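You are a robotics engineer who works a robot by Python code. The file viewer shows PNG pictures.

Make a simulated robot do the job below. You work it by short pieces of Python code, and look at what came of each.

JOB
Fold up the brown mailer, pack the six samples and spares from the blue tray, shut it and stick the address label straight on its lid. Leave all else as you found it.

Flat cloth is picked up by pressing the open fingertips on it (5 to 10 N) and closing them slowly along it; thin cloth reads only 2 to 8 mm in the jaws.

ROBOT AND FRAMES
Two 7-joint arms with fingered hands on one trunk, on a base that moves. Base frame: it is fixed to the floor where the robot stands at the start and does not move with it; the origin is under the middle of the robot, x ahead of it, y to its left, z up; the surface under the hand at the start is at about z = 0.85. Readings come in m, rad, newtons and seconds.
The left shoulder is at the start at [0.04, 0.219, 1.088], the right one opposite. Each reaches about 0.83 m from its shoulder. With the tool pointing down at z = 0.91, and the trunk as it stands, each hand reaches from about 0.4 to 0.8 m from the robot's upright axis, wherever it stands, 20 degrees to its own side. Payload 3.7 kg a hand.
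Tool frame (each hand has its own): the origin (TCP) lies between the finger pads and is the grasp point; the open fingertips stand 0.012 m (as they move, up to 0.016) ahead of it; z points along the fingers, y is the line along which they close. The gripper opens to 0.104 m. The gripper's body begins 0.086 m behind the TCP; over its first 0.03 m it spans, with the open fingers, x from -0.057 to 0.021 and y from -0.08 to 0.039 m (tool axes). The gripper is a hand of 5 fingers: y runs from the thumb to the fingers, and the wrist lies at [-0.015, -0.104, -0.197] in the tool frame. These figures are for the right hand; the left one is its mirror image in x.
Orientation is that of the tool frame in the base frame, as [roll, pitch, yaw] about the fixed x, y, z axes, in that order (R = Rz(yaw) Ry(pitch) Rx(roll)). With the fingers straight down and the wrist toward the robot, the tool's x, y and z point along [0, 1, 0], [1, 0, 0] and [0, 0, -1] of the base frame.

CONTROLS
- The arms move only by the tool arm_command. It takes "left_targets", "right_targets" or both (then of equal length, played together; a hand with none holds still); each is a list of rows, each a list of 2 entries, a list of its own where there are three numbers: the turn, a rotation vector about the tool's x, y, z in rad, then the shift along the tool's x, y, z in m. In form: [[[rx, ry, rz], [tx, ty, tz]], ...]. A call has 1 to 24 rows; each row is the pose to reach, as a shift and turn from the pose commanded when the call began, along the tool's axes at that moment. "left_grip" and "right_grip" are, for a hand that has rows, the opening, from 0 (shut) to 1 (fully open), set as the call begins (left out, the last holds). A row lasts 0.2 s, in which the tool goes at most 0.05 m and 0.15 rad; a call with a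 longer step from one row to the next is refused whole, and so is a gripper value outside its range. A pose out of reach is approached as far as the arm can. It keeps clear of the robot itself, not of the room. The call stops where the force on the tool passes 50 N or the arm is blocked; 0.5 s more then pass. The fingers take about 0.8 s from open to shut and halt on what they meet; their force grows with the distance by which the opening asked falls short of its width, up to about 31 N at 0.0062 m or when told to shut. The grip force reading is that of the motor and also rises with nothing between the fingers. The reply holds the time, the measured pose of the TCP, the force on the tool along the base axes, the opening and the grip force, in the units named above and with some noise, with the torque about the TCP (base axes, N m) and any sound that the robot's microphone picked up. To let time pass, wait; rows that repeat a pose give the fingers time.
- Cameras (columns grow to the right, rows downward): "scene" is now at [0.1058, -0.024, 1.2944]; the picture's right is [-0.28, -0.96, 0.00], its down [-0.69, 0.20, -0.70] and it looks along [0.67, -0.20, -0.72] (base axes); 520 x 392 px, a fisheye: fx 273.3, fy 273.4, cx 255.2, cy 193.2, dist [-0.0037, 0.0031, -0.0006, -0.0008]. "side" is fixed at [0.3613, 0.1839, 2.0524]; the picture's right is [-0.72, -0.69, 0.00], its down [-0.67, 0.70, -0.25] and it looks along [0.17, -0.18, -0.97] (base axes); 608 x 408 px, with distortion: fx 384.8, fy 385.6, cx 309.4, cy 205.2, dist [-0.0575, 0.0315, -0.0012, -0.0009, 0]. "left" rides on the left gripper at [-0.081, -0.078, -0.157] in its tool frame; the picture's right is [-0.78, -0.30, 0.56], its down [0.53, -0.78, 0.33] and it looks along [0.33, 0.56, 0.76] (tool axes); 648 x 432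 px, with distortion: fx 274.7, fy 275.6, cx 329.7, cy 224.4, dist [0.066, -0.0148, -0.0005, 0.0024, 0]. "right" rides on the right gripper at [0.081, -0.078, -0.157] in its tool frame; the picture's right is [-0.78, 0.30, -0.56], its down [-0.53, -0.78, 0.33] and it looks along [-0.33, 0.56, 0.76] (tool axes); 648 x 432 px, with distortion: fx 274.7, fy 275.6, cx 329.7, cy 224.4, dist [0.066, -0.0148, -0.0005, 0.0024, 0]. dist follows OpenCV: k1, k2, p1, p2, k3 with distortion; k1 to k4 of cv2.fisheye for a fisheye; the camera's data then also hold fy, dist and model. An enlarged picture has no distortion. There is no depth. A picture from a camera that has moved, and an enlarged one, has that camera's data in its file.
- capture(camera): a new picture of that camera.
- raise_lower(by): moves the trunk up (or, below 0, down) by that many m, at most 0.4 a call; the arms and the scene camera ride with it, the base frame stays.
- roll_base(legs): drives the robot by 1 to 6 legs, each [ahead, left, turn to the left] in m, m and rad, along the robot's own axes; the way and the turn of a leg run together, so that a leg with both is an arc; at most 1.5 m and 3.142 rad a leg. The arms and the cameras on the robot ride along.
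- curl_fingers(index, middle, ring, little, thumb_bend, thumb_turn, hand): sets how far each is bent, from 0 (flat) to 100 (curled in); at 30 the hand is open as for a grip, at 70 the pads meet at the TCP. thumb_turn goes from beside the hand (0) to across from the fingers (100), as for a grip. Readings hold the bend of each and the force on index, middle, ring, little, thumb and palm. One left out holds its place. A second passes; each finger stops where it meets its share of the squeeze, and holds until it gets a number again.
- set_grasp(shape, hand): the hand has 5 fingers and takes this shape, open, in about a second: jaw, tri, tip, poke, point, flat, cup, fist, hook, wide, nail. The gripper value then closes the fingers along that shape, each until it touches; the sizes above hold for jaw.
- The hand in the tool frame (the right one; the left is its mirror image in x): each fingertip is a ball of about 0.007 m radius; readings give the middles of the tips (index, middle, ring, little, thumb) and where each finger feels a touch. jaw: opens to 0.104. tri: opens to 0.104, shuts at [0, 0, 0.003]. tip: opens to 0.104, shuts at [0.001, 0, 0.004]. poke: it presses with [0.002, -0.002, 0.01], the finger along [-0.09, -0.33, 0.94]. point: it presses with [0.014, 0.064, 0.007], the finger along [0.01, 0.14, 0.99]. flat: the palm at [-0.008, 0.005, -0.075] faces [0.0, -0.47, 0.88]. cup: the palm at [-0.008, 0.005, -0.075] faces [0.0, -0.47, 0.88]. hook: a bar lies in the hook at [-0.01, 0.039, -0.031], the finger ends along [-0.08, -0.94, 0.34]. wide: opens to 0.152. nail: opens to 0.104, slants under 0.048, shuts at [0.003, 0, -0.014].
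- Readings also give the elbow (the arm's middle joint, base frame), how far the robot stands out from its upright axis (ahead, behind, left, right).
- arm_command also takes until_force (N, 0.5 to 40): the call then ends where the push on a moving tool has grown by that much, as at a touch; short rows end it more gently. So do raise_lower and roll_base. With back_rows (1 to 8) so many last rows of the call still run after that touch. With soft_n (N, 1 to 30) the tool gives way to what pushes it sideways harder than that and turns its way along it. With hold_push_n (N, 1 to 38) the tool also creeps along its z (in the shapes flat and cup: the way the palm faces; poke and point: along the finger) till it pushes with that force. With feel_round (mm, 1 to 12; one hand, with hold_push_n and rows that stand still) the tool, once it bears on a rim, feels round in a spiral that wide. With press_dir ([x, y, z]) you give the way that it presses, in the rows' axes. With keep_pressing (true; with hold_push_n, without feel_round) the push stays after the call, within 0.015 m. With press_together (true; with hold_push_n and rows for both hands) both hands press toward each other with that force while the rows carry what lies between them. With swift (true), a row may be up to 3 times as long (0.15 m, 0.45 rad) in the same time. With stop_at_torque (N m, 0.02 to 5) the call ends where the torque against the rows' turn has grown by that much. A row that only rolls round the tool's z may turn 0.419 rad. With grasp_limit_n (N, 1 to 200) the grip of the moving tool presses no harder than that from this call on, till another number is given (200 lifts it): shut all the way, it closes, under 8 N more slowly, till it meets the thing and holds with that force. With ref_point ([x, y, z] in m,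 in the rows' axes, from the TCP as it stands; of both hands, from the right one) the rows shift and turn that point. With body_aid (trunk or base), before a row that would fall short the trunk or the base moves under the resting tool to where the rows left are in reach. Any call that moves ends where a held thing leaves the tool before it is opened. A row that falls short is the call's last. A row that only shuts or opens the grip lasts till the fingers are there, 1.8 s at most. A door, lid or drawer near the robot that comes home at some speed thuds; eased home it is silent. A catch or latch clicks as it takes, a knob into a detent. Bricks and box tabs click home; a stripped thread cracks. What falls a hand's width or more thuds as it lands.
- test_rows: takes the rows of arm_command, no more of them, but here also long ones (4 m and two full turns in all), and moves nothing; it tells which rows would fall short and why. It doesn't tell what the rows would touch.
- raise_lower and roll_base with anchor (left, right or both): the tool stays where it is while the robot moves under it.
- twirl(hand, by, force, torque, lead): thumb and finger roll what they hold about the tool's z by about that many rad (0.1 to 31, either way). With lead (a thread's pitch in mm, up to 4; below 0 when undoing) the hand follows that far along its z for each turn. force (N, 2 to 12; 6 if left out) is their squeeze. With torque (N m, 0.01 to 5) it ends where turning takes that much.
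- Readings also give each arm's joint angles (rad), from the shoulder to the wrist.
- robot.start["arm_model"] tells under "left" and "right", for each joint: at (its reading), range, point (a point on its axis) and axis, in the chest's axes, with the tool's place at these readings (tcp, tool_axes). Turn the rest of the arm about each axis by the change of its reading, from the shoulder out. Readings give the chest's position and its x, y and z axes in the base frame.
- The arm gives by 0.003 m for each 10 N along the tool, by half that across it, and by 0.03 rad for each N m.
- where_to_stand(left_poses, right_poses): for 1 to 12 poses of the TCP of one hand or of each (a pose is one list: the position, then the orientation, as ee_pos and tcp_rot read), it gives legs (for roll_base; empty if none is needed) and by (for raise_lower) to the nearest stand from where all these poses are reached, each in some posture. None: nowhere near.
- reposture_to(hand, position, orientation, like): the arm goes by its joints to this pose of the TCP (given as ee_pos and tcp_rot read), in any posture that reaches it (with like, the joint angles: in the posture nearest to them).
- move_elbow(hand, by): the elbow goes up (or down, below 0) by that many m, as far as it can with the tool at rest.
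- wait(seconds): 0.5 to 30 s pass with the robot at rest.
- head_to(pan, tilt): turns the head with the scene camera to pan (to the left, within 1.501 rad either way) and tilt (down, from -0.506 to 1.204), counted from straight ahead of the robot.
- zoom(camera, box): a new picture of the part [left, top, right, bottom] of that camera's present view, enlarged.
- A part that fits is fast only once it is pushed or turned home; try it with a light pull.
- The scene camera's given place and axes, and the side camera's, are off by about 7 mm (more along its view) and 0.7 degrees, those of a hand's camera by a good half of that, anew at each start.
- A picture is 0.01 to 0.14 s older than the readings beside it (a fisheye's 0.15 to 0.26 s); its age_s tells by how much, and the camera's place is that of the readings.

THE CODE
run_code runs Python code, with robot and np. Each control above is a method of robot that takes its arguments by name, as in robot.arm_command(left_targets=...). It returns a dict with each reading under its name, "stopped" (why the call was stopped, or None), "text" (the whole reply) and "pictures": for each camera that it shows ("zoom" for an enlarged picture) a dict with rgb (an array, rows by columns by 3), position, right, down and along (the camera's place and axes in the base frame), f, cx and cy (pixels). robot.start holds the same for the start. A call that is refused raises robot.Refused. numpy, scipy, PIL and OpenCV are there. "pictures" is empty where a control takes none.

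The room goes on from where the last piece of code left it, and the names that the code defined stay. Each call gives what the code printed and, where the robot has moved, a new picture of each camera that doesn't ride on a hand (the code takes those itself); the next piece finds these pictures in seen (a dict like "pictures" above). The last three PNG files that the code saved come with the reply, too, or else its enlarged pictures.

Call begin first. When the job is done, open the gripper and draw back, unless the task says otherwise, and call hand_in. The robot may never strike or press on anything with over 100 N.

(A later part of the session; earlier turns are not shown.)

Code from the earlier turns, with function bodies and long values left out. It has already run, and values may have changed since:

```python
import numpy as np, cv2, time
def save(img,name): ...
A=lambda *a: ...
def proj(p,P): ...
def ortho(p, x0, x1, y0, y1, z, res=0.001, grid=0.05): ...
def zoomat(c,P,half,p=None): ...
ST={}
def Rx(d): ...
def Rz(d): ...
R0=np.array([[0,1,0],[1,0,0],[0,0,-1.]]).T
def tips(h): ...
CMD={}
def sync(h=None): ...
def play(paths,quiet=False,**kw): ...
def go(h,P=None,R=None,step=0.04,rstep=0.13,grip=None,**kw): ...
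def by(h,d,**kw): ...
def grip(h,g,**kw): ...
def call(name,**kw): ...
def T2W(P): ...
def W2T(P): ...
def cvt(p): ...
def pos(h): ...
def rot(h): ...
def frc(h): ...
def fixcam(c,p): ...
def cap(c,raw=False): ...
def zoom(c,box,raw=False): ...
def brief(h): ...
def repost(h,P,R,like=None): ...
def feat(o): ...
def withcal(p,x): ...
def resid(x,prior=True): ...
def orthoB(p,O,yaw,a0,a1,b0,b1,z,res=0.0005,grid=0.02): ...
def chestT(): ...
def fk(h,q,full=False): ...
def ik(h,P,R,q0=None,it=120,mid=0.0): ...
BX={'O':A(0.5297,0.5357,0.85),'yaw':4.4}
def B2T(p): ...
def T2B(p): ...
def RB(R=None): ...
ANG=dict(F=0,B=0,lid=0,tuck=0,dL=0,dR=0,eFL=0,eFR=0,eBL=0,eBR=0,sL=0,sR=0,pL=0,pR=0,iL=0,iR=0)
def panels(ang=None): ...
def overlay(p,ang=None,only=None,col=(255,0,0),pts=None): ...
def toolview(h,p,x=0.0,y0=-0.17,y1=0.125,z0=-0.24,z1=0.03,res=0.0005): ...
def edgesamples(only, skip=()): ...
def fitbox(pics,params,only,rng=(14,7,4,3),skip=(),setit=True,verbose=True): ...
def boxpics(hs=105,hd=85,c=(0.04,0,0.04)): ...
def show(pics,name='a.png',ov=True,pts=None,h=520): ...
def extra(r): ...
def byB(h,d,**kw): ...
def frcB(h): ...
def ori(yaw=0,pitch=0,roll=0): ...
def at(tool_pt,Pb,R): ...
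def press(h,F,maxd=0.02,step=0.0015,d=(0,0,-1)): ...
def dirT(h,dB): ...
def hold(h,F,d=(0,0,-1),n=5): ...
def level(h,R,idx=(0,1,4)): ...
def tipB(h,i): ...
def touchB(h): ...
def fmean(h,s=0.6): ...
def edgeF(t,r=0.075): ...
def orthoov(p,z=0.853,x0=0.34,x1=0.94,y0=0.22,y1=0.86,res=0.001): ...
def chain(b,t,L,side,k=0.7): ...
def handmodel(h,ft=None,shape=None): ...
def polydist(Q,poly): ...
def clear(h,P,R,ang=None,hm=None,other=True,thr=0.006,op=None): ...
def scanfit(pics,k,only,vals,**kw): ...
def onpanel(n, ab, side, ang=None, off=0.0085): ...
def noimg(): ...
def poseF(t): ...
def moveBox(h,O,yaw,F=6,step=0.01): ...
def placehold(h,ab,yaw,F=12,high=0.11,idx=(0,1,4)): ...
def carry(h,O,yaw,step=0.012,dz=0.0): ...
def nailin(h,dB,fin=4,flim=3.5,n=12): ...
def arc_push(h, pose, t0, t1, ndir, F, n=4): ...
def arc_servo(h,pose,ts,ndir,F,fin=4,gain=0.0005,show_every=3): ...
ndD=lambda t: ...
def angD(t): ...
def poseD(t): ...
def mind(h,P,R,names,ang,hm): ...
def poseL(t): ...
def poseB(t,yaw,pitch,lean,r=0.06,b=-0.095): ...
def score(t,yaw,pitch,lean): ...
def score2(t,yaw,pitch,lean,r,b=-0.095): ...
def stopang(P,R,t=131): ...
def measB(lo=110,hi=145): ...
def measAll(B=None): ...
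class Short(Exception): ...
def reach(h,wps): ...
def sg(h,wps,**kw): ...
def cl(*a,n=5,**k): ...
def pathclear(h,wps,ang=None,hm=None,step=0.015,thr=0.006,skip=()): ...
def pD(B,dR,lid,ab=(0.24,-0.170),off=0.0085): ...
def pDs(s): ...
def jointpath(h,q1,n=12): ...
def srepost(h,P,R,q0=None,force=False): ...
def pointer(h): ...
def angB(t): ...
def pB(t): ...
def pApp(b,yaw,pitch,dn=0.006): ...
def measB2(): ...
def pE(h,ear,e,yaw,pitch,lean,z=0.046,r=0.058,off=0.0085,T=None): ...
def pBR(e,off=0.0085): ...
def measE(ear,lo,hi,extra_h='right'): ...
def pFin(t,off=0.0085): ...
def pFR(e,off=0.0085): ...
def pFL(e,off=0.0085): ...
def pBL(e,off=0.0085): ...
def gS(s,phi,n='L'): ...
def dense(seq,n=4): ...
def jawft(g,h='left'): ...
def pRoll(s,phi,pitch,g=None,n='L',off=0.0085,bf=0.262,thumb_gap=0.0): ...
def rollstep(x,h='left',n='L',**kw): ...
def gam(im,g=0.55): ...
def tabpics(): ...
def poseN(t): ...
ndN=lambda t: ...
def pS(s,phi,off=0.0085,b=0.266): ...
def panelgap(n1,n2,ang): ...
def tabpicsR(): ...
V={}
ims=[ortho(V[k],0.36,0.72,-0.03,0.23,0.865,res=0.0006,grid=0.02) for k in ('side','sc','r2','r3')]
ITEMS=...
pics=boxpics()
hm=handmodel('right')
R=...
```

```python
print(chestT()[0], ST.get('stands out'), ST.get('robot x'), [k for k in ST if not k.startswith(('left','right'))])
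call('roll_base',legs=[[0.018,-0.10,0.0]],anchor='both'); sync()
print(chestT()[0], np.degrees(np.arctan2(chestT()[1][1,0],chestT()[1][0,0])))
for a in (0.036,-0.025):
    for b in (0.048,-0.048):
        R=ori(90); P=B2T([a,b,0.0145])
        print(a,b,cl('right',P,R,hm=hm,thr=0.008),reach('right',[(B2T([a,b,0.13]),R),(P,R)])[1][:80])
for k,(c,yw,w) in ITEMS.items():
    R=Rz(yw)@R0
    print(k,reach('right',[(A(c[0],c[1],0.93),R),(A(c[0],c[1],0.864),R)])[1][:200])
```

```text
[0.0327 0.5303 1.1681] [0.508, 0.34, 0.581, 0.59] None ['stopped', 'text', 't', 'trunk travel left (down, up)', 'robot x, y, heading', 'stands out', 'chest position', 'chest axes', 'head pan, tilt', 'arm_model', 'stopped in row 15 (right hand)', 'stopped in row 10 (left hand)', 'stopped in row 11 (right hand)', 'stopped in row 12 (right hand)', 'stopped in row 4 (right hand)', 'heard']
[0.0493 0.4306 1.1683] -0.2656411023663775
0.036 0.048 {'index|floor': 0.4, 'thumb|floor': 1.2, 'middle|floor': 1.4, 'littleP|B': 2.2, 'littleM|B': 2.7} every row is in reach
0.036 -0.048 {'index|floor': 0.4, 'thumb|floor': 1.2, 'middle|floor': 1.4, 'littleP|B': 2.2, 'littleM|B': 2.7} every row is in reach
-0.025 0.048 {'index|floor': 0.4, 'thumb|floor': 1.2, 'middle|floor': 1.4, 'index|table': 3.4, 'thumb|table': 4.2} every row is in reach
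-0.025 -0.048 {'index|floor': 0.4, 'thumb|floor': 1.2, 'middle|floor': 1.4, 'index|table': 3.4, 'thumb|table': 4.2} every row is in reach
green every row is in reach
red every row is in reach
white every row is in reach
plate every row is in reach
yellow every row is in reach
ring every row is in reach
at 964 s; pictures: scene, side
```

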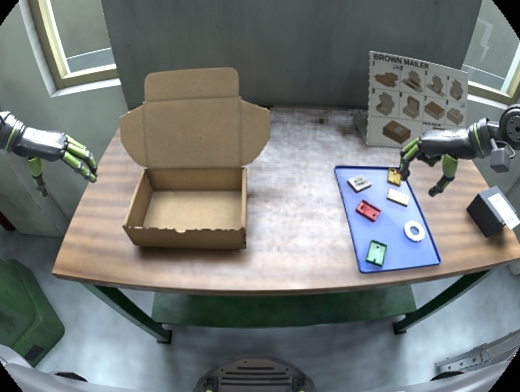

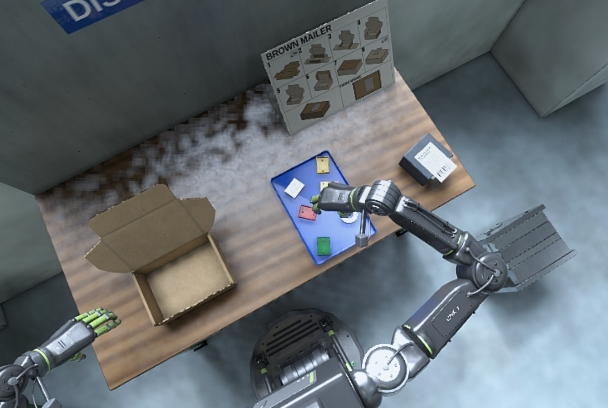

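```python
src='''
def g4gap(w): return float(np.clip((w+0.0035)/0.1075,0,1))
def above(k,marg=0.014,off=(0,0),z=0.885):
    c,yw,w=ITEMS[k]; R=Rz(yw)@R0; P=A(c[0],c[1],z)+R@A(off[0],off[1],0)
    sg('right',[(A(P[0],P[1],0.96),R)],grip=g4gap(w+marg),quiet=True)
    sg('right',[(P,R)],step=0.02)
    if np.linalg.norm(pos('right')-P)>0.0015:
        d=P-pos('right'); by('right',d,quiet=True)
    print(pos('right'),P,ST['right_finger_gap'])
    return itempic(k)
def itempic(k):
    c,yw,w=ITEMS[k]
    p=zoomat('right',A(c[0],c[1],0.865),90); im=np.ascontiguousarray(p['rgb']).copy()
    Rr=Rz(yw); L=0.0285 
    Q=A(c[0],c[1],0.865)+np.array([[w/2,L,0],[w/2,-L,0],[-w/2,-L,0],[-w/2,L,0]])@Rr.T
    cv2.polylines(im,[np.round(proj(p,Q)).astype(np.int32)],True,(255,0,255),1)
    s=zoomat('scene',A(c[0],c[1],0.875),40)
    save(np.hstack([im,cv2.resize(s['rgb'],(im.shape[0],im.shape[0]))]),'a.png')
def take(k,lim=12):
    r=by('right',[0,0,0.860-pos('right')[2]],step=0.004,until_force=3.0)
    zt=pos('right')[2]; print('touch z',zt)
    sync('right'); by('right',[0,0,0.0015],quiet=True)
    play({'right':[CMD['right']]*5},right_grip=0.0,grasp_limit_n=lim)
    zg=pos('right')[2]
    by('right',[0,0,0.03],step=0.008)
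    print('mean',fmean('right'),ST.get('right_mean force'))
    return zg
'''
open('/workdir/lib11.py','w').write(src); exec(src)
above('green')
```

```text
R p=[0.4219 0.1674 0.8854] f=[ 0.3 -0.7 -0.3] gap=0.0538 gf=0.0 ff=[0.0, 0.1, 0.0, 0.0, 0.0, 0.1]
[0.4223 0.1644 0.885 ] [0.4215 0.1652 0.885 ] 0.0538
at 969 s; pictures: scene, side, a.png
```

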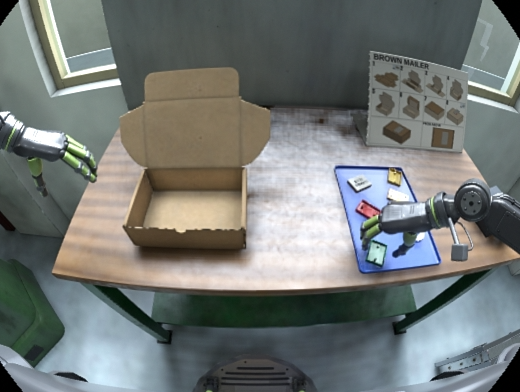

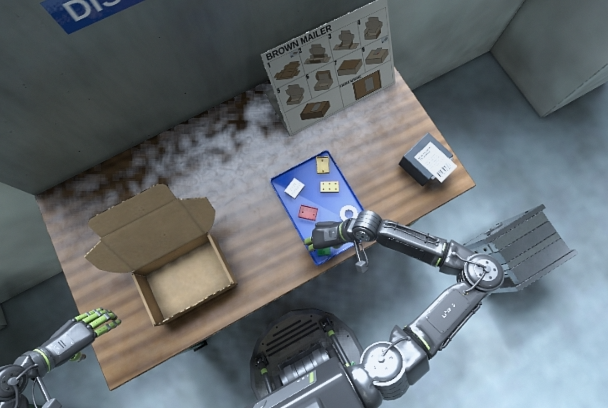

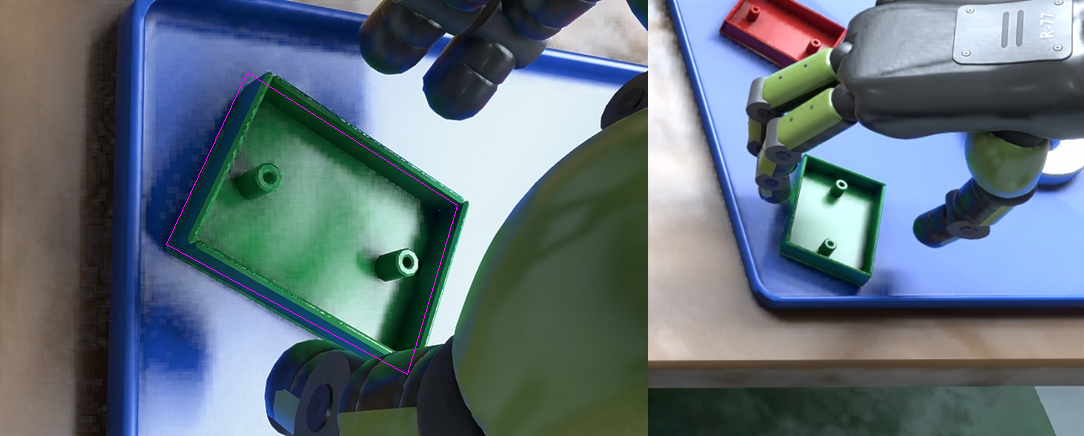

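```python
zg=take('green'); itempic('green')
```

```text
stopped: stopped in row 7 (right hand): the force on the tool changed by as much as was asked; the commanded pose now l
R p=[0.4222 0.1653 0.8655] f=[-0.3  0.3  0.8] gap=0.0547 gf=0.0 ff=[0.0, 0.8, 0.0, 0.0, 0.0, 0.0]
touch z 0.8655
R p=[0.4221 0.1652 0.867 ] f=[-0.  -0.3  0.6] gap=0.0343 gf=12.0 ff=[6.0, 5.1, 0.1, 0.0, 11.0, 0.0]
R p=[0.4192 0.1661 0.896 ] f=[0.2 0.5 0.5] gap=0.0343 gf=12.0 ff=[6.1, 5.2, 0.0, 0.0, 11.2, 0.0]
mean [ 0.5  -0.27  0.1 ] [-0.3, 0.41, -0.13]
at 978 s; pictures: scene, side, a.png
```

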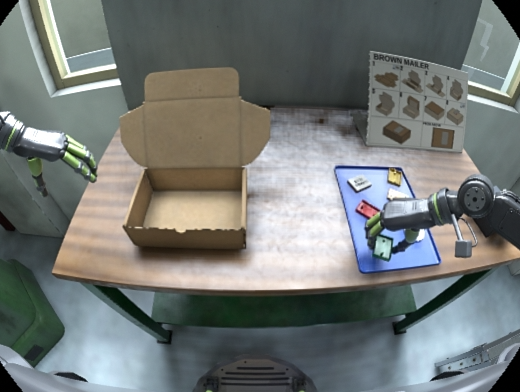

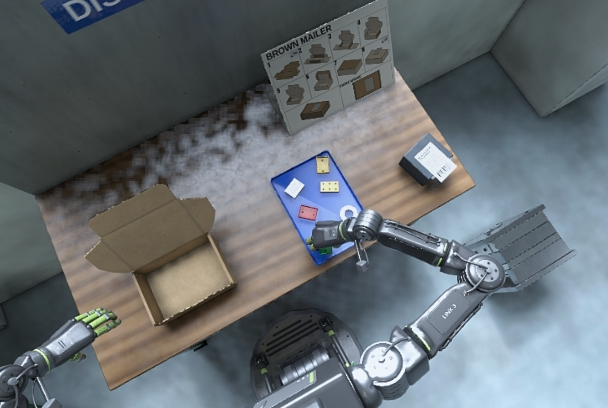

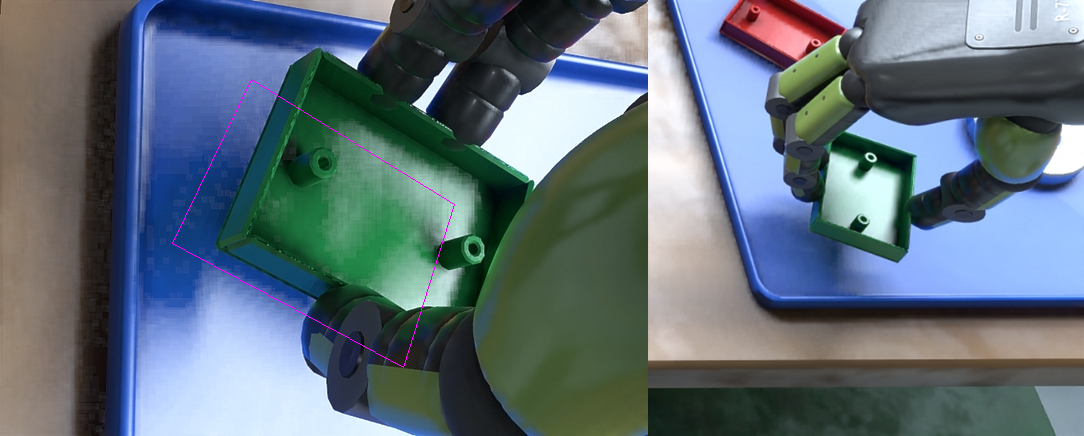

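```python
src='''
def put(k,a,b,b0=None,yaw=90,marg=0.008,zg=0.867):
    c,yw,w=ITEMS[k]; R=ori(yaw); b0=b if b0 is None else b0
    P=CMD['right'][0]
    wp=[(A(P[0],P[1],0.97),CMD['right'][1]),(A(0.50,0.36,0.985),ori(yaw-15)),(B2T([min(a,0.015),b0,0.125]),R),(B2T([a,b0,0.085]),R)]
    sg('right',wp,step=0.03,rstep=0.1,quiet=True)
    d=B2T([a,b0,0.085])-pos('right'); by('right',d,quiet=True)
    r=by('right',[0,0,zg+0.003-pos('right')[2]],step=0.006,until_force=4)
    if r['stopped']: return False
    if b0!=b:
        r=byB('right',[0,b-b0,0],step=0.004,until_force=5)
    r=by('right',[0,0,-0.008],step=0.002,until_force=2.0)
    sync('right')
    play({'right':[CMD['right']]*4},right_grip=g4gap(w+marg))
    print(T2B(pos('right')))
    by('right',[0,0,0.02],step=0.007,quiet=True)
    sg('right',[(B2T([a,b*0.8,0.085]),R),(B2T([min(a,0.015),b*0.5,0.125]),R)],step=0.025,quiet=True)
    return True
def boxlook():
    p=zoomat('scene',B2T([0,0,0.02]),85); q=cap('right'); show([p,q],ov=False,h=432)
'''
open('/workdir/lib11.py','a').write(src); exec(src)
put('green',0.032,0.046); boxlook()
```

```text
R p=[0.5577 0.6239 0.8701] f=[ 0.9 -0.5  0.5] gap=0.0350 gf=11.9 ff=[5.8, 5.6, 0.1, 0.0, 11.5, 0.1]
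  stopped: stopped in row 4 (right hand): the force on the tool changed by as much as was asked; the commanded pose now l
R p=[0.5591 0.6251 0.8663] f=[-0.   0.1  0.6] gap=0.0353 gf=12.2 ff=[5.9, 5.6, 0.0, 0.0, 11.6, 0.0]
R p=[0.5583 0.623  0.8655] f=[-1.3 -0.3 -0.3] gap=0.0485 gf=0.0 ff=[0.0, 0.0, 0.0, 0.1, 0.0, 0.1]
[0.0319 0.0445 0.0155]
at 996 s; pictures: scene, side, a.png
```

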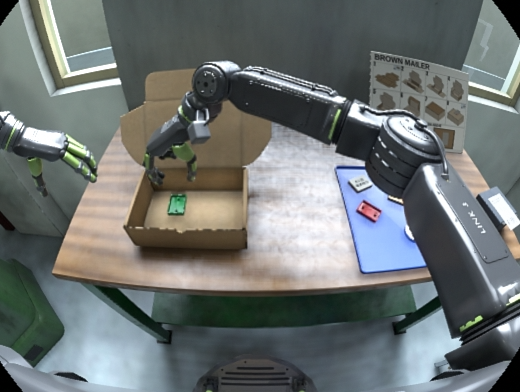

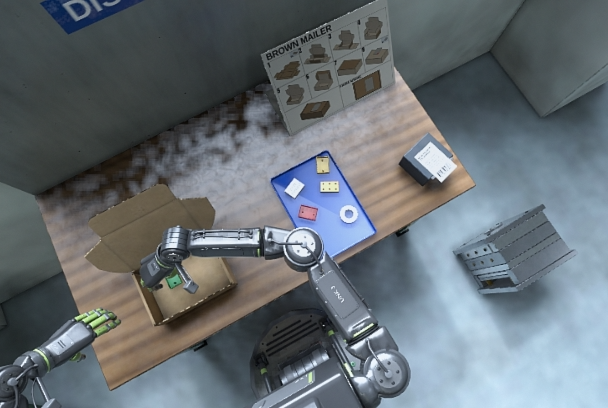

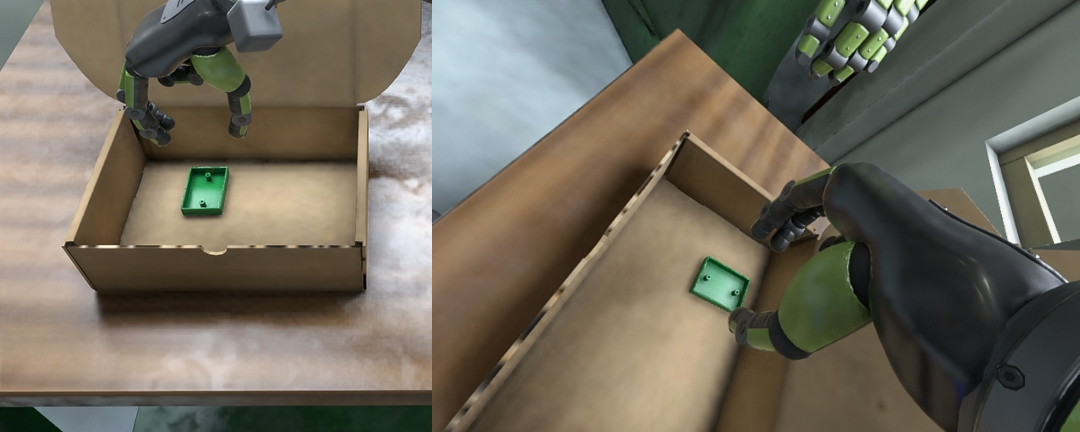

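```python
def backtotray():
    sg('right',[(A(0.50,0.36,0.985),ori(60))],quiet=True)
backtotray(); above('red')
```

```text
R p=[0.5341 0.1564 0.8818] f=[ 0.3  0.1 -0.7] gap=0.0545 gf=0.1 ff=[0.1, 0.0, 0.0, 0.1, 0.0, 0.0]
[0.5403 0.1568 0.8849] [0.5378 0.1571 0.885 ] 0.0545
at 1006 s; pictures: scene, side, a.png
```

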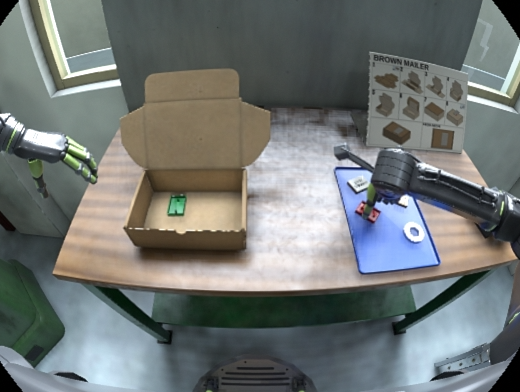

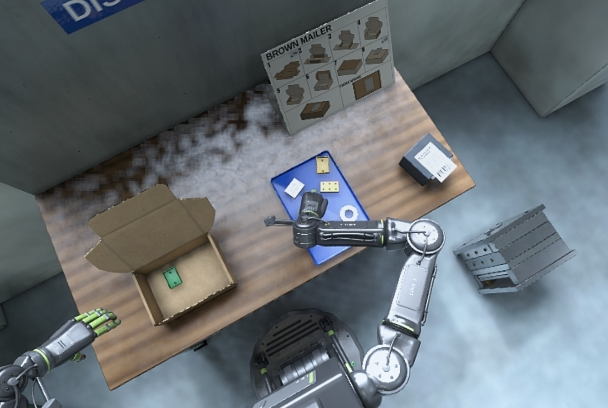

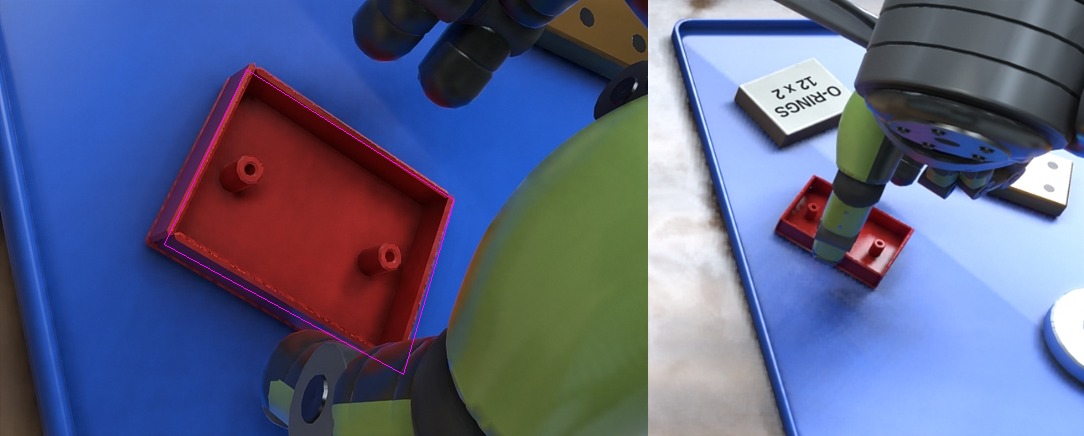

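```python
zg=take('red')
if 0.030<ST['right_finger_gap']<0.045:
    print(put('red',0.032,0.008,b0=-0.02,zg=zg)); boxlook()
else: itempic('red')
```

```text
stopped: stopped in row 7 (right hand): the force on the tool changed by as much as was asked; the commanded pose now l
R p=[0.54   0.1565 0.8648] f=[-0.4 -1.2  0.5] gap=0.0551 gf=0.0 ff=[0.4, 0.0, 0.0, 0.1, 0.0, 0.0]
touch z 0.8648
R p=[0.5392 0.1564 0.8673] f=[-0.  -0.5  0.1] gap=0.0348 gf=12.0 ff=[6.1, 5.1, 0.0, 0.0, 11.1, 0.0]
R p=[0.5398 0.1555 0.8958] f=[ 0.3 -0.3  0.2] gap=0.0336 gf=12.1 ff=[5.9, 4.8, 0.0, 0.0, 10.9, 0.0]
mean [ 0.48  0.14 -0.3 ] [0.32, -0.15, -0.24]
R p=[0.5591 0.5568 0.871 ] f=[-0.6 -0.6  0.2] gap=0.0340 gf=12.2 ff=[6.3, 5.1, 0.0, 0.0, 11.4, 0.0]
R p=[0.558  0.5853 0.871 ] f=[ 1.  -0.1  0.3] gap=0.0340 gf=11.8 ff=[6.3, 6.1, 0.0, 0.1, 12.0, 0.1]
  stopped: stopped in row 4 (right hand): the force on the tool changed by as much as was asked; the commanded pose now l
R p=[0.5581 0.5858 0.8669] f=[-0.1  0.2 -0.7] gap=0.0338 gf=11.8 ff=[6.4, 6.0, 0.0, 0.0, 12.2, 0.0]
R p=[0.5581 0.5857 0.8671] f=[-1.1 -0.4  0. ] gap=0.0504 gf=0.1 ff=[0.0, 0.1, 0.0, 0.0, 0.1, 0.0]
[0.0312 0.0073 0.0171]
True
at 1035 s; pictures: scene, side, a.png
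```

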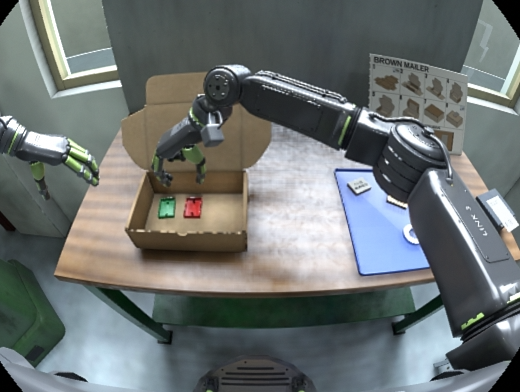

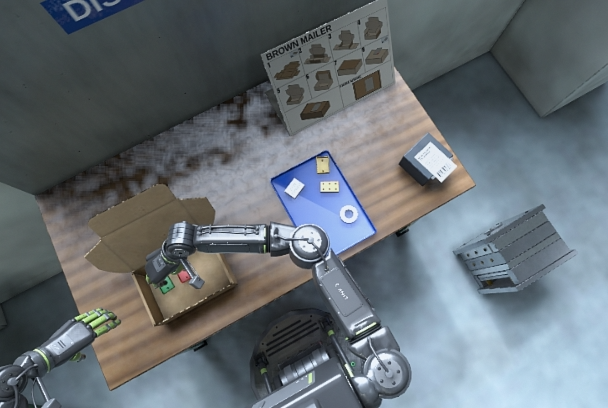

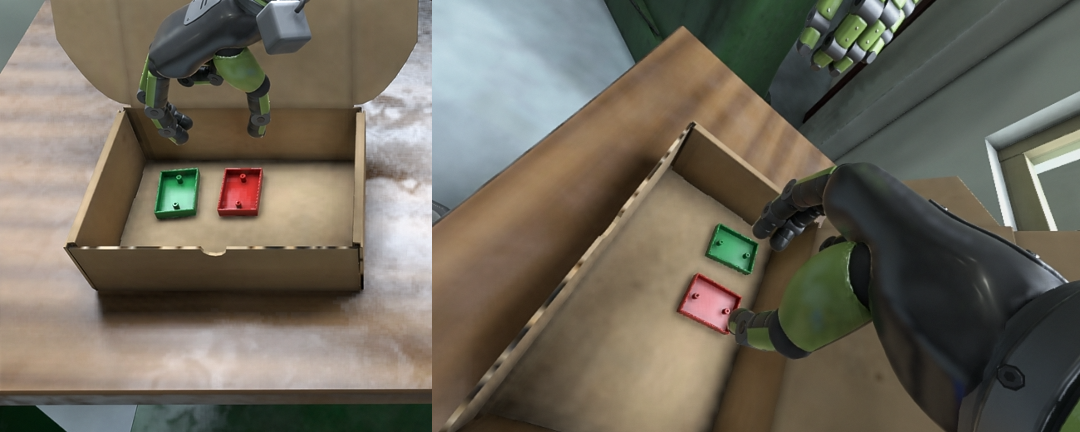

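```python
print(chestT()[0])
backtotray(); above('white')
```

```text
[0.0508 0.4331 1.1794]
R p=[0.6314 0.157  0.8854] f=[0.5 0.1 0.2] gap=0.0551 gf=0.1 ff=[0.0, 0.0, 0.1, 0.1, 0.1, 0.0]
[0.6306 0.1558 0.8853] [0.63   0.1564 0.885 ] 0.0551
at 1043 s; pictures: scene, side, a.png
```

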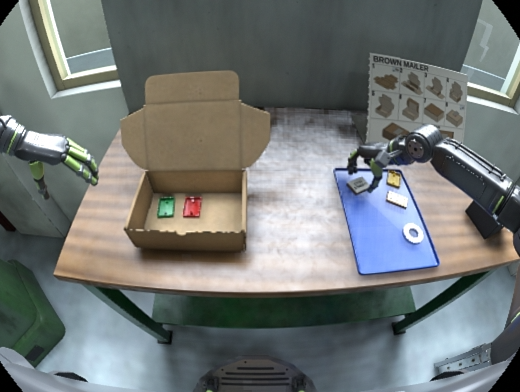

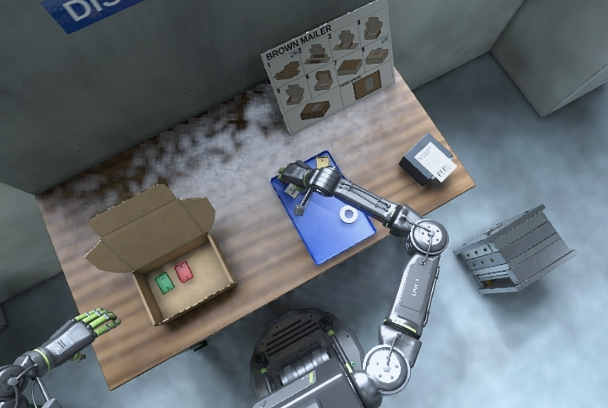

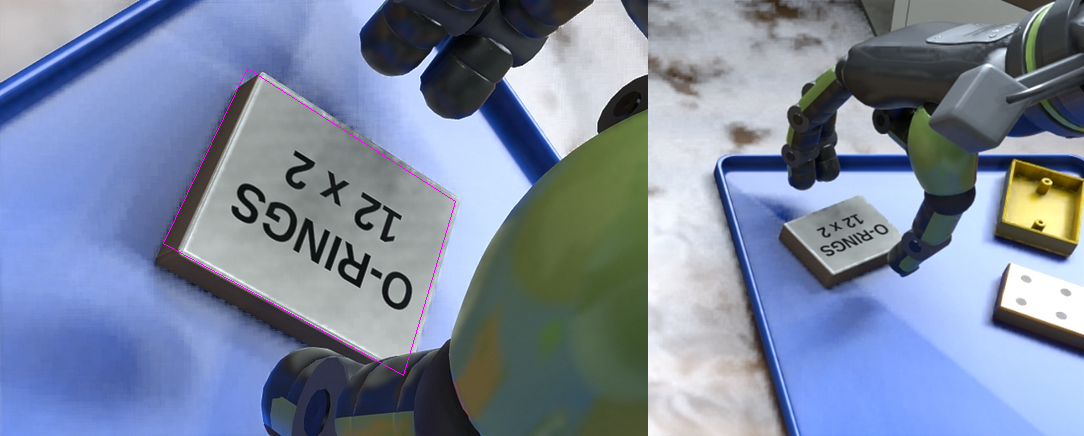

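```python
zg=take('white',lim=10)
if 0.030<ST['right_finger_gap']<0.045:
    ok=put('white',0.032,-0.049,zg=zg,marg=0.005); print(ok); boxlook()
    import shutil; shutil.copy('a.png','b.png')
    if ok: backtotray(); above('plate')
else: itempic('white')
```

```text
stopped: stopped in row 7 (right hand): the force on the tool changed by as much as was asked; the commanded pose now l
R p=[0.6302 0.1561 0.8657] f=[-0.1  0.4  1.2] gap=0.0557 gf=0.1 ff=[0.0, 0.5, 0.0, 0.0, 0.2, 0.1]
touch z 0.8657
R p=[0.6306 0.1562 0.8672] f=[ 0.4 -0.3  0.4] gap=0.0363 gf=10.3 ff=[5.5, 4.3, 0.0, 0.0, 9.8, 0.1]
R p=[0.6296 0.1567 0.8981] f=[-0.2 -0.5  0. ] gap=0.0363 gf=10.2 ff=[5.5, 4.3, 0.0, 0.1, 9.7, 0.0]
mean [-0.19 -0.06  0.2 ] [0.28, 0.1, -0.03]
R p=[0.5607 0.5318 0.869 ] f=[0.4 0.  0.6] gap=0.0363 gf=10.3 ff=[5.4, 4.9, 0.0, 0.1, 9.9, 0.1]
  stopped: stopped in row 4 (right hand): the force on the tool changed by as much as was asked; the commanded pose now l
R p=[0.5604 0.5318 0.8662] f=[ 0.  -1.   1.4] gap=0.0365 gf=10.5 ff=[5.5, 6.3, 0.1, 0.1, 10.0, 0.0]
R p=[0.5604 0.5318 0.8657] f=[ 0.2 -0.2 -0.5] gap=0.0464 gf=0.1 ff=[0.1, 0.1, 0.0, 0.0, 0.1, 0.0]
[ 0.0328 -0.0466  0.0157]
True
R p=[0.5818 0.0554 0.8866] f=[ 0.1  0.  -0.2] gap=0.0507 gf=0.0 ff=[0.0, 0.0, 0.1, 0.0, 0.0, 0.0]
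[0.5819 0.0547 0.8857] [0.581  0.0554 0.885 ] 0.0507
at 1076 s; pictures: scene, side, b.png, a.png
```

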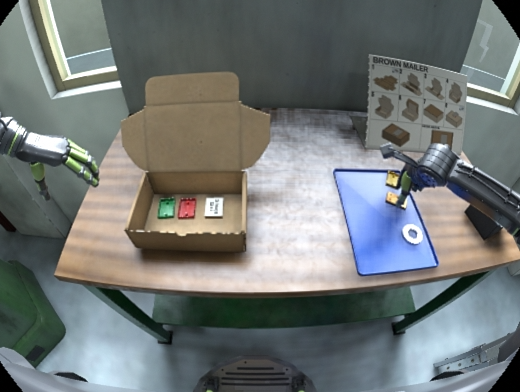

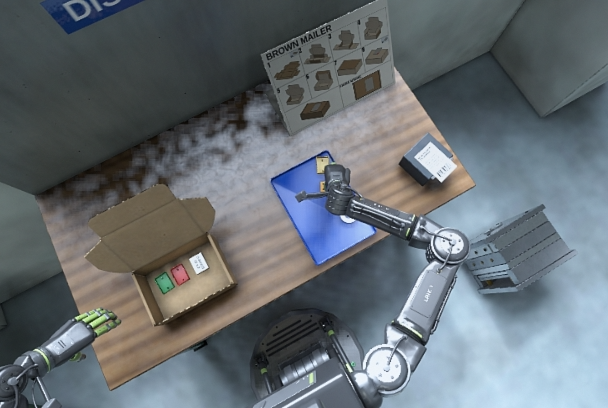

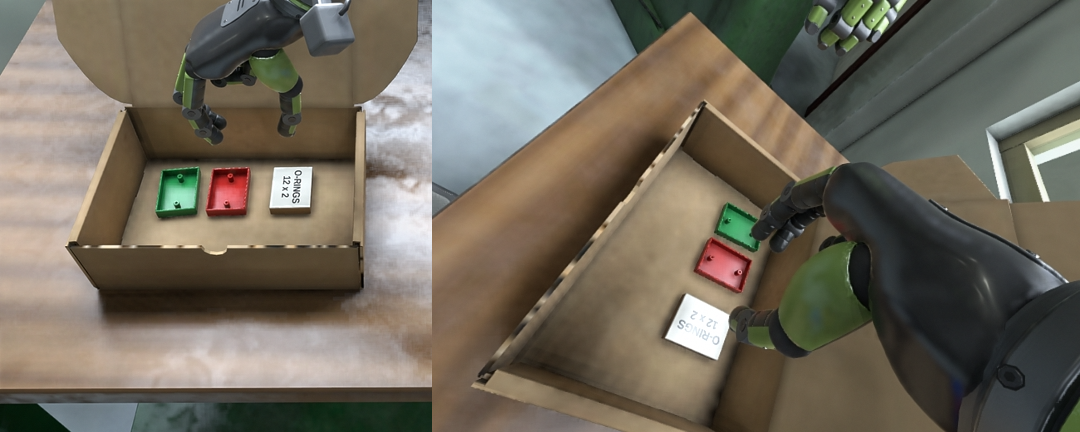

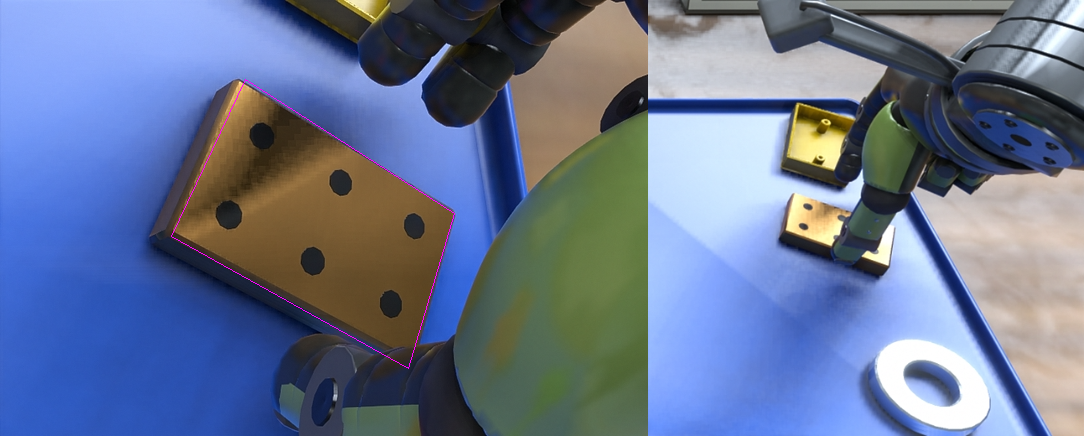

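```python
zg=take('plate',lim=18); itempic('plate')
```

```text
stopped: stopped in row 7 (right hand): the force on the tool changed by as much as was asked; the commanded pose now l
R p=[0.5812 0.0565 0.8656] f=[0.1 0.1 0.5] gap=0.0512 gf=0.1 ff=[0.6, 0.0, 0.0, 0.0, 0.0, 0.0]
touch z 0.8656
R p=[0.5815 0.057  0.8668] f=[0.2 0.5 0.6] gap=0.0299 gf=18.1 ff=[8.4, 7.8, 0.0, 0.0, 16.3, 0.0]
R p=[0.5807 0.0558 0.8971] f=[ 0.4 -0.7 -1.5] gap=0.0301 gf=18.1 ff=[9.0, 7.9, 0.0, 0.0, 16.5, 0.1]
mean [-0.5   0.27 -1.1 ] [-0.17, 0.23, -1.68]
at 1085 s; pictures: scene, side, a.png
```

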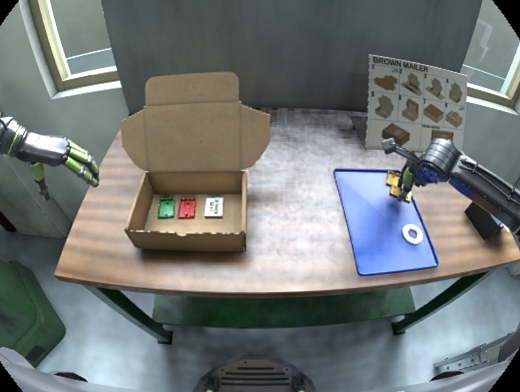

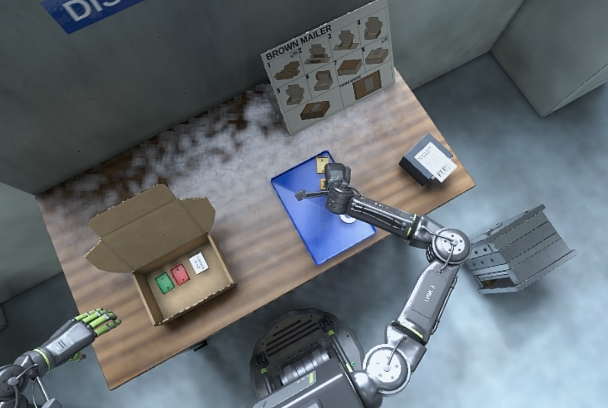

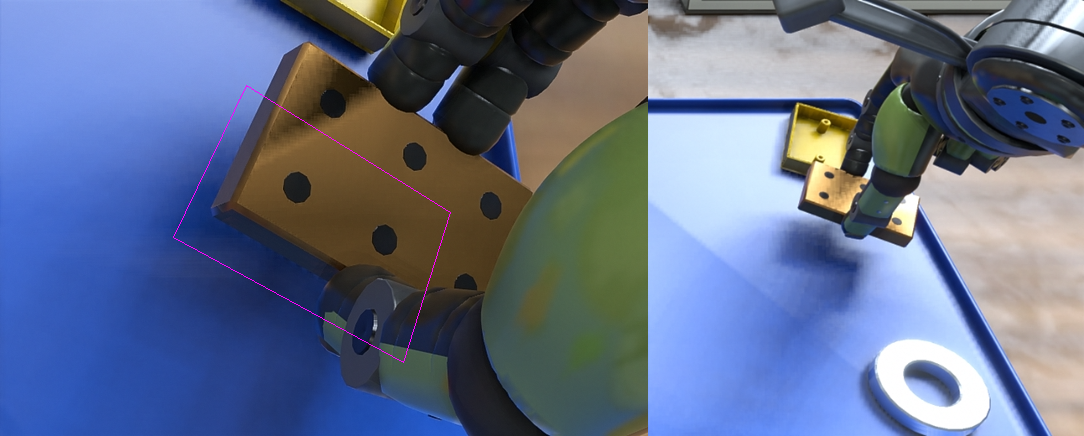

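```python
ok=put('plate',-0.028,0.050,zg=zg,marg=0.008); print(ok); boxlook(); shutil.copy('a.png','b.png')
if ok:
    backtotray(); above('yellow',marg=0.012,off=(0.004,0.002))
```

```text
stopped: stopped in row 8 (right hand): the held thing left the tool; the commanded pose is now the measured one
Traceback (most recent call last):
  File "code137", line 1, in <module>
    ok=put('plate',-0.028,0.050,zg=zg,marg=0.008); print(ok); boxlook(); shutil.copy('a.png','b.png')
Short: stopped
at 1089 s; pictures: scene, side
```

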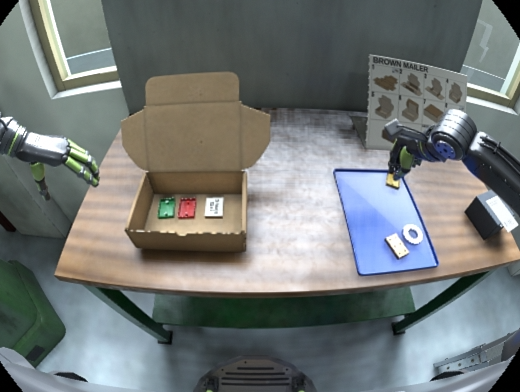

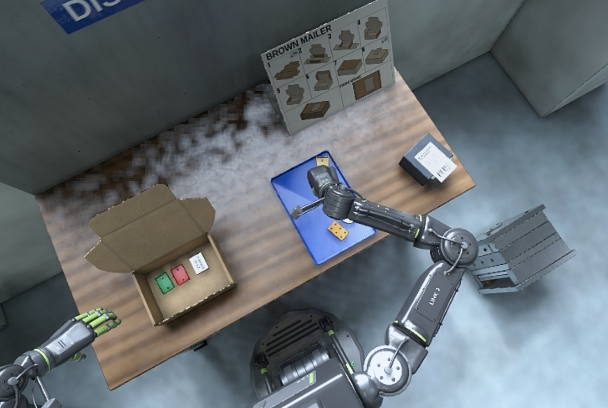

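```python
print(brief('right'), ST.get('heard'), ST['text'][-300:])
sg('right',[(A(0.54,0.0,1.0),Rz(10)@R0)],grip=0.5)
V['r2']=cap('right')
sg('right',[(A(0.52,-0.10,1.03),Rz(0)@R0)])
V['r3']=cap('right'); V['side']=zoomat('side',A(0.54,0.1,0.86),85); V['sc']=zoomat('scene',A(0.54,0.1,0.86),80)
ims=[ortho(V[k],0.36,0.72,-0.03,0.23,0.865,res=0.0006,grid=0.02) for k in ('side','sc','r2','r3')]
save(np.hstack(ims),'a.png')
z=zoomat('scene',A(0.45,0.08,0.86),35); show([z,V['r2']],'b.png',ov=False)
```

```text
R p=[0.5665 0.1119 0.9723] f=[-0.1 -0.3 -0.6] gap=0.0081 gf=0.0 ff=[0.1, 0.1, 0.0, 0.0, 0.0, 0.1] click, click s out: [0.569, 0.332, 0.589, 0.57]
chest position: [0.177, 0.3955, 1.1807]
chest axes: [[0.9526, -0.3043, -0.0018], [0.3043, 0.9526, -0.0002], [0.0018, -0.0003, 1.0]]
head pan, tilt: [0.002, 0.85]
stopped in row 8 (right hand): the held thing left the tool; the commanded pose is now the measured one
R p=[0.5385 0.0004 0.9997] f=[ 0.7  0.4 -0.5] gap=0.0506 gf=0.1 ff=[0.1, 0.1, 0.0, 0.0, 0.1, 0.1]
R p=[ 0.5189 -0.0975  1.0294] f=[-0.2 -0.3  0.2] gap=0.0507 gf=0.0 ff=[0.1, 0.1, 0.0, 0.0, 0.0, 0.0]
at 1095 s; pictures: scene, side, a.png, b.png
```

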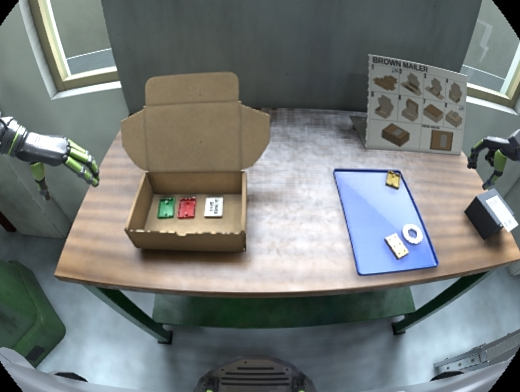

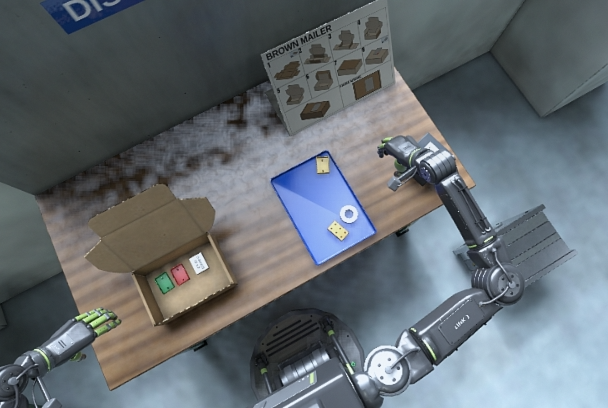

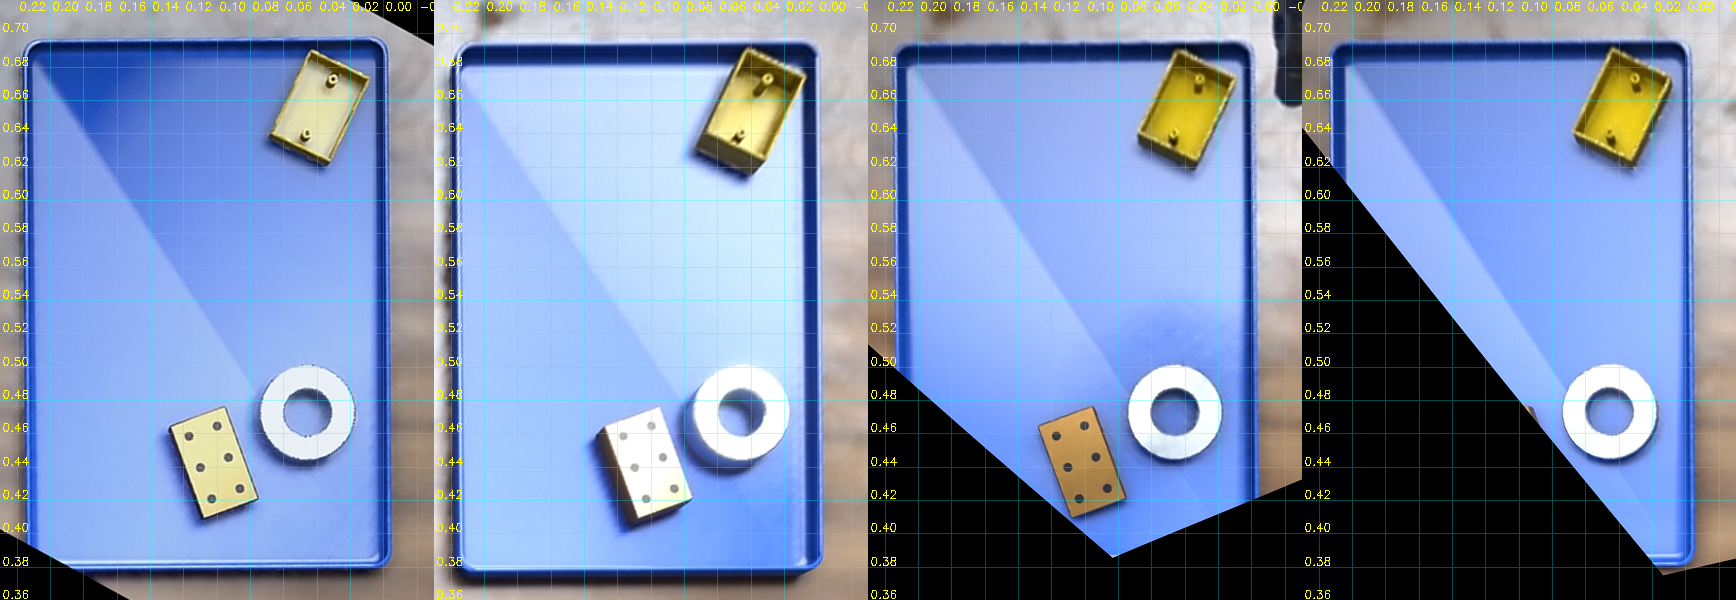

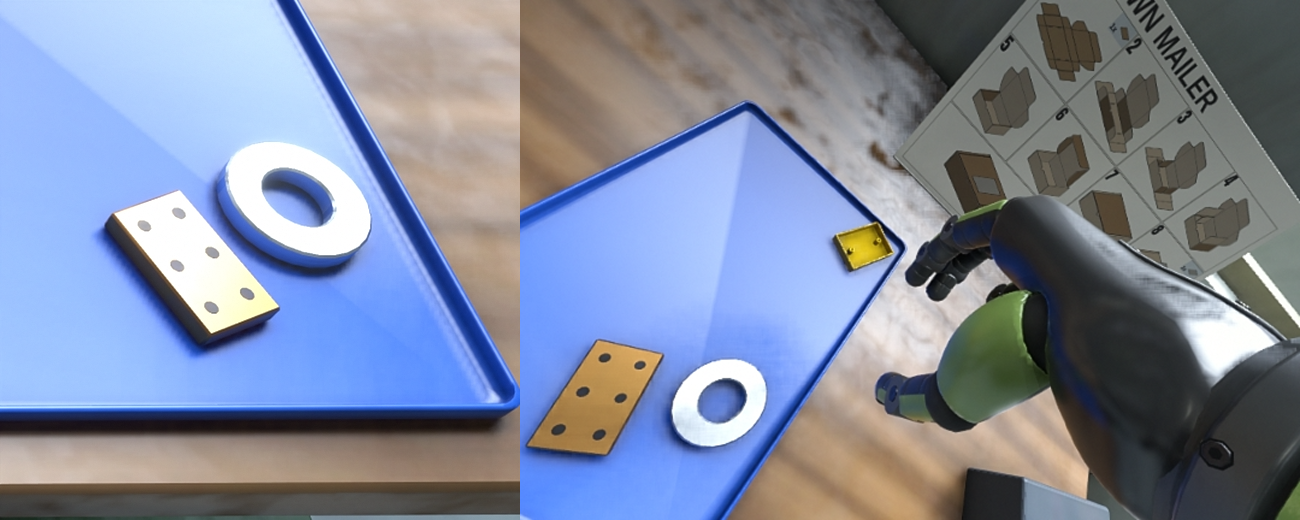

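```python
src='''
def take2(k,lim=12):
    sync('right'); P,R=CMD['right']
    t=A(ST['right_fingertips'])@R.T; dz=t[4,2]-(t[0,2]+t[1,2])/2; L=np.linalg.norm(t[4]-(t[0]+t[1])/2)
    R2=R@Rx(np.degrees((dz+0.0005)/L))
    t2=A(ST['right_fingertips'])@R2.T
    if abs(t2[4,2]-(t2[0,2]+t2[1,2])/2)>abs(dz): R2=R@Rx(-np.degrees((dz+0.0005)/L))
    go('right',P,R2,quiet=True)
    r=by('right',[0,0,0.860-pos('right')[2]],step=0.004,until_force=3.0,quiet=True)
    sync('right'); play({'right':[CMD['right']]*4},hold_push_n=3.5)
    print('tips z',tips('right')[[0,1,4],2])
    play({'right':[CMD['right']]*6},right_grip=0.0,grasp_limit_n=lim,hold_push_n=3.0)
    print('tips z',tips('right')[[0,1,4],2],'touch',touchz())
    zg=pos('right')[2]
    by('right',[0,0,0.012],step=0.004)
    print('tips z',tips('right')[[0,1,4],2],'touch',touchz())
    call('wait',seconds=3.0); print(brief('right'),ST.get('right_mean force'),'touch',touchz())
    return zg
def touchz():
    ft=A(ST['right_fingertips']); return [None if t is None else ((A(t)-ft[i])*1000).round(1).tolist() for i,t in enumerate(ST.get('right_touch') or [])]
'''
open('/workdir/lib11.py','a').write(src); exec(src)
ITEMS['ring']=((0.4728,0.0458),5,0.0576); ITEMS['plate']=((0.4427,0.1016),109.2,0.0356)
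above('ring',marg=0.012)
```

```text
R p=[0.4717 0.0481 0.8849] f=[-0.7  0.2 -0.2] gap=0.0711 gf=0.1 ff=[0.1, 0.0, 0.0, 0.1, 0.0, 0.0]
[0.4723 0.0457 0.8868] [0.4728 0.0458 0.885 ] 0.0711
at 1101 s; pictures: scene, side, a.png
```

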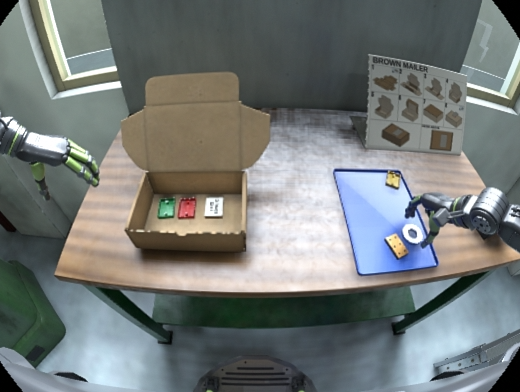

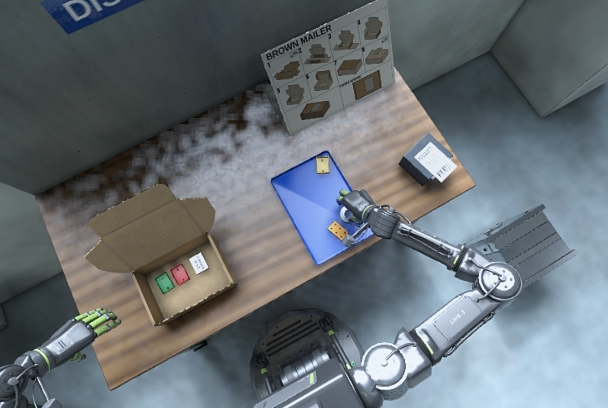

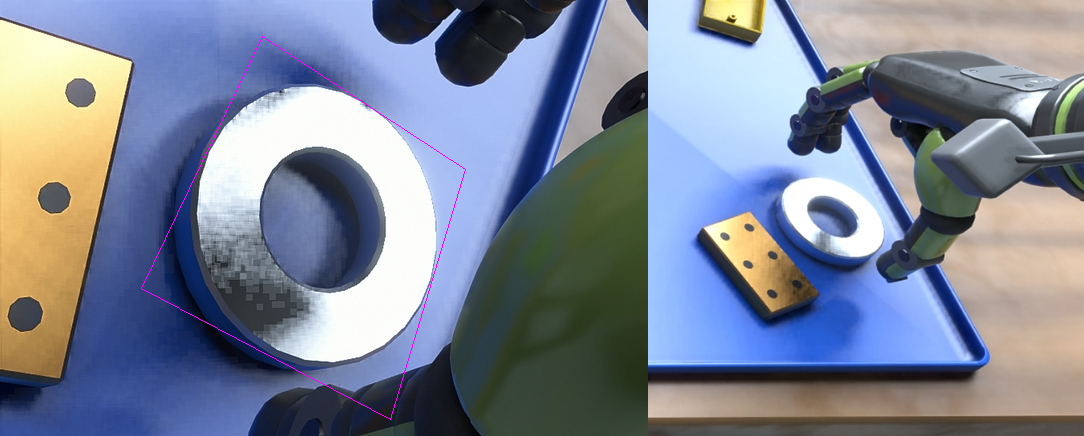

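```python
zg=take2('ring',lim=12); itempic('ring')
```

```text
stopped: stopped in row 7 (right hand): the force on the tool changed by as much as was asked; the commanded pose now l
R p=[0.473  0.0444 0.8649] f=[0.  0.9 3.2] gap=0.0702 gf=0.0 ff=[0.0, 0.0, 0.0, 0.0, 3.7, 0.0]
tips z [0.8624 0.8614 0.861 ]
R p=[0.4747 0.0445 0.8665] f=[-1.6  0.5  2.8] gap=0.0492 gf=12.4 ff=[5.1, 5.7, 0.1, 0.1, 14.1, 0.1]
tips z [0.8629 0.8634 0.8637] touch [[-0.4, -5.2, 0.0], [1.5, -3.6, 0.8], None, None, [0.3, 2.9, 3.3]]
R p=[0.4734 0.0447 0.8778] f=[ 0.4 -0.5 -2.1] gap=0.0495 gf=12.0 ff=[5.1, 5.9, 0.1, 0.0, 11.0, 0.1]
tips z [0.8744 0.8749 0.8747] touch [[-1.3, -3.6, -0.9], [1.2, -3.3, 0.4], None, None, [0.8, 5.6, 0.6]]
R p=[0.4734 0.0447 0.8776] f=[-0.6  0.1 -1.3] gap=0.0495 gf=11.3 ff=[5.0, 6.0, 0.0, 0.1, 11.0, 0.0] [-0.13, 0.02, -1.71] touch [[-0.9, -4.2, -0.1], [0.7, -4.4, 1.1], None, None, [0.4, 5.6, 1.5]]
at 1114 s; pictures: scene, side, a.png
```

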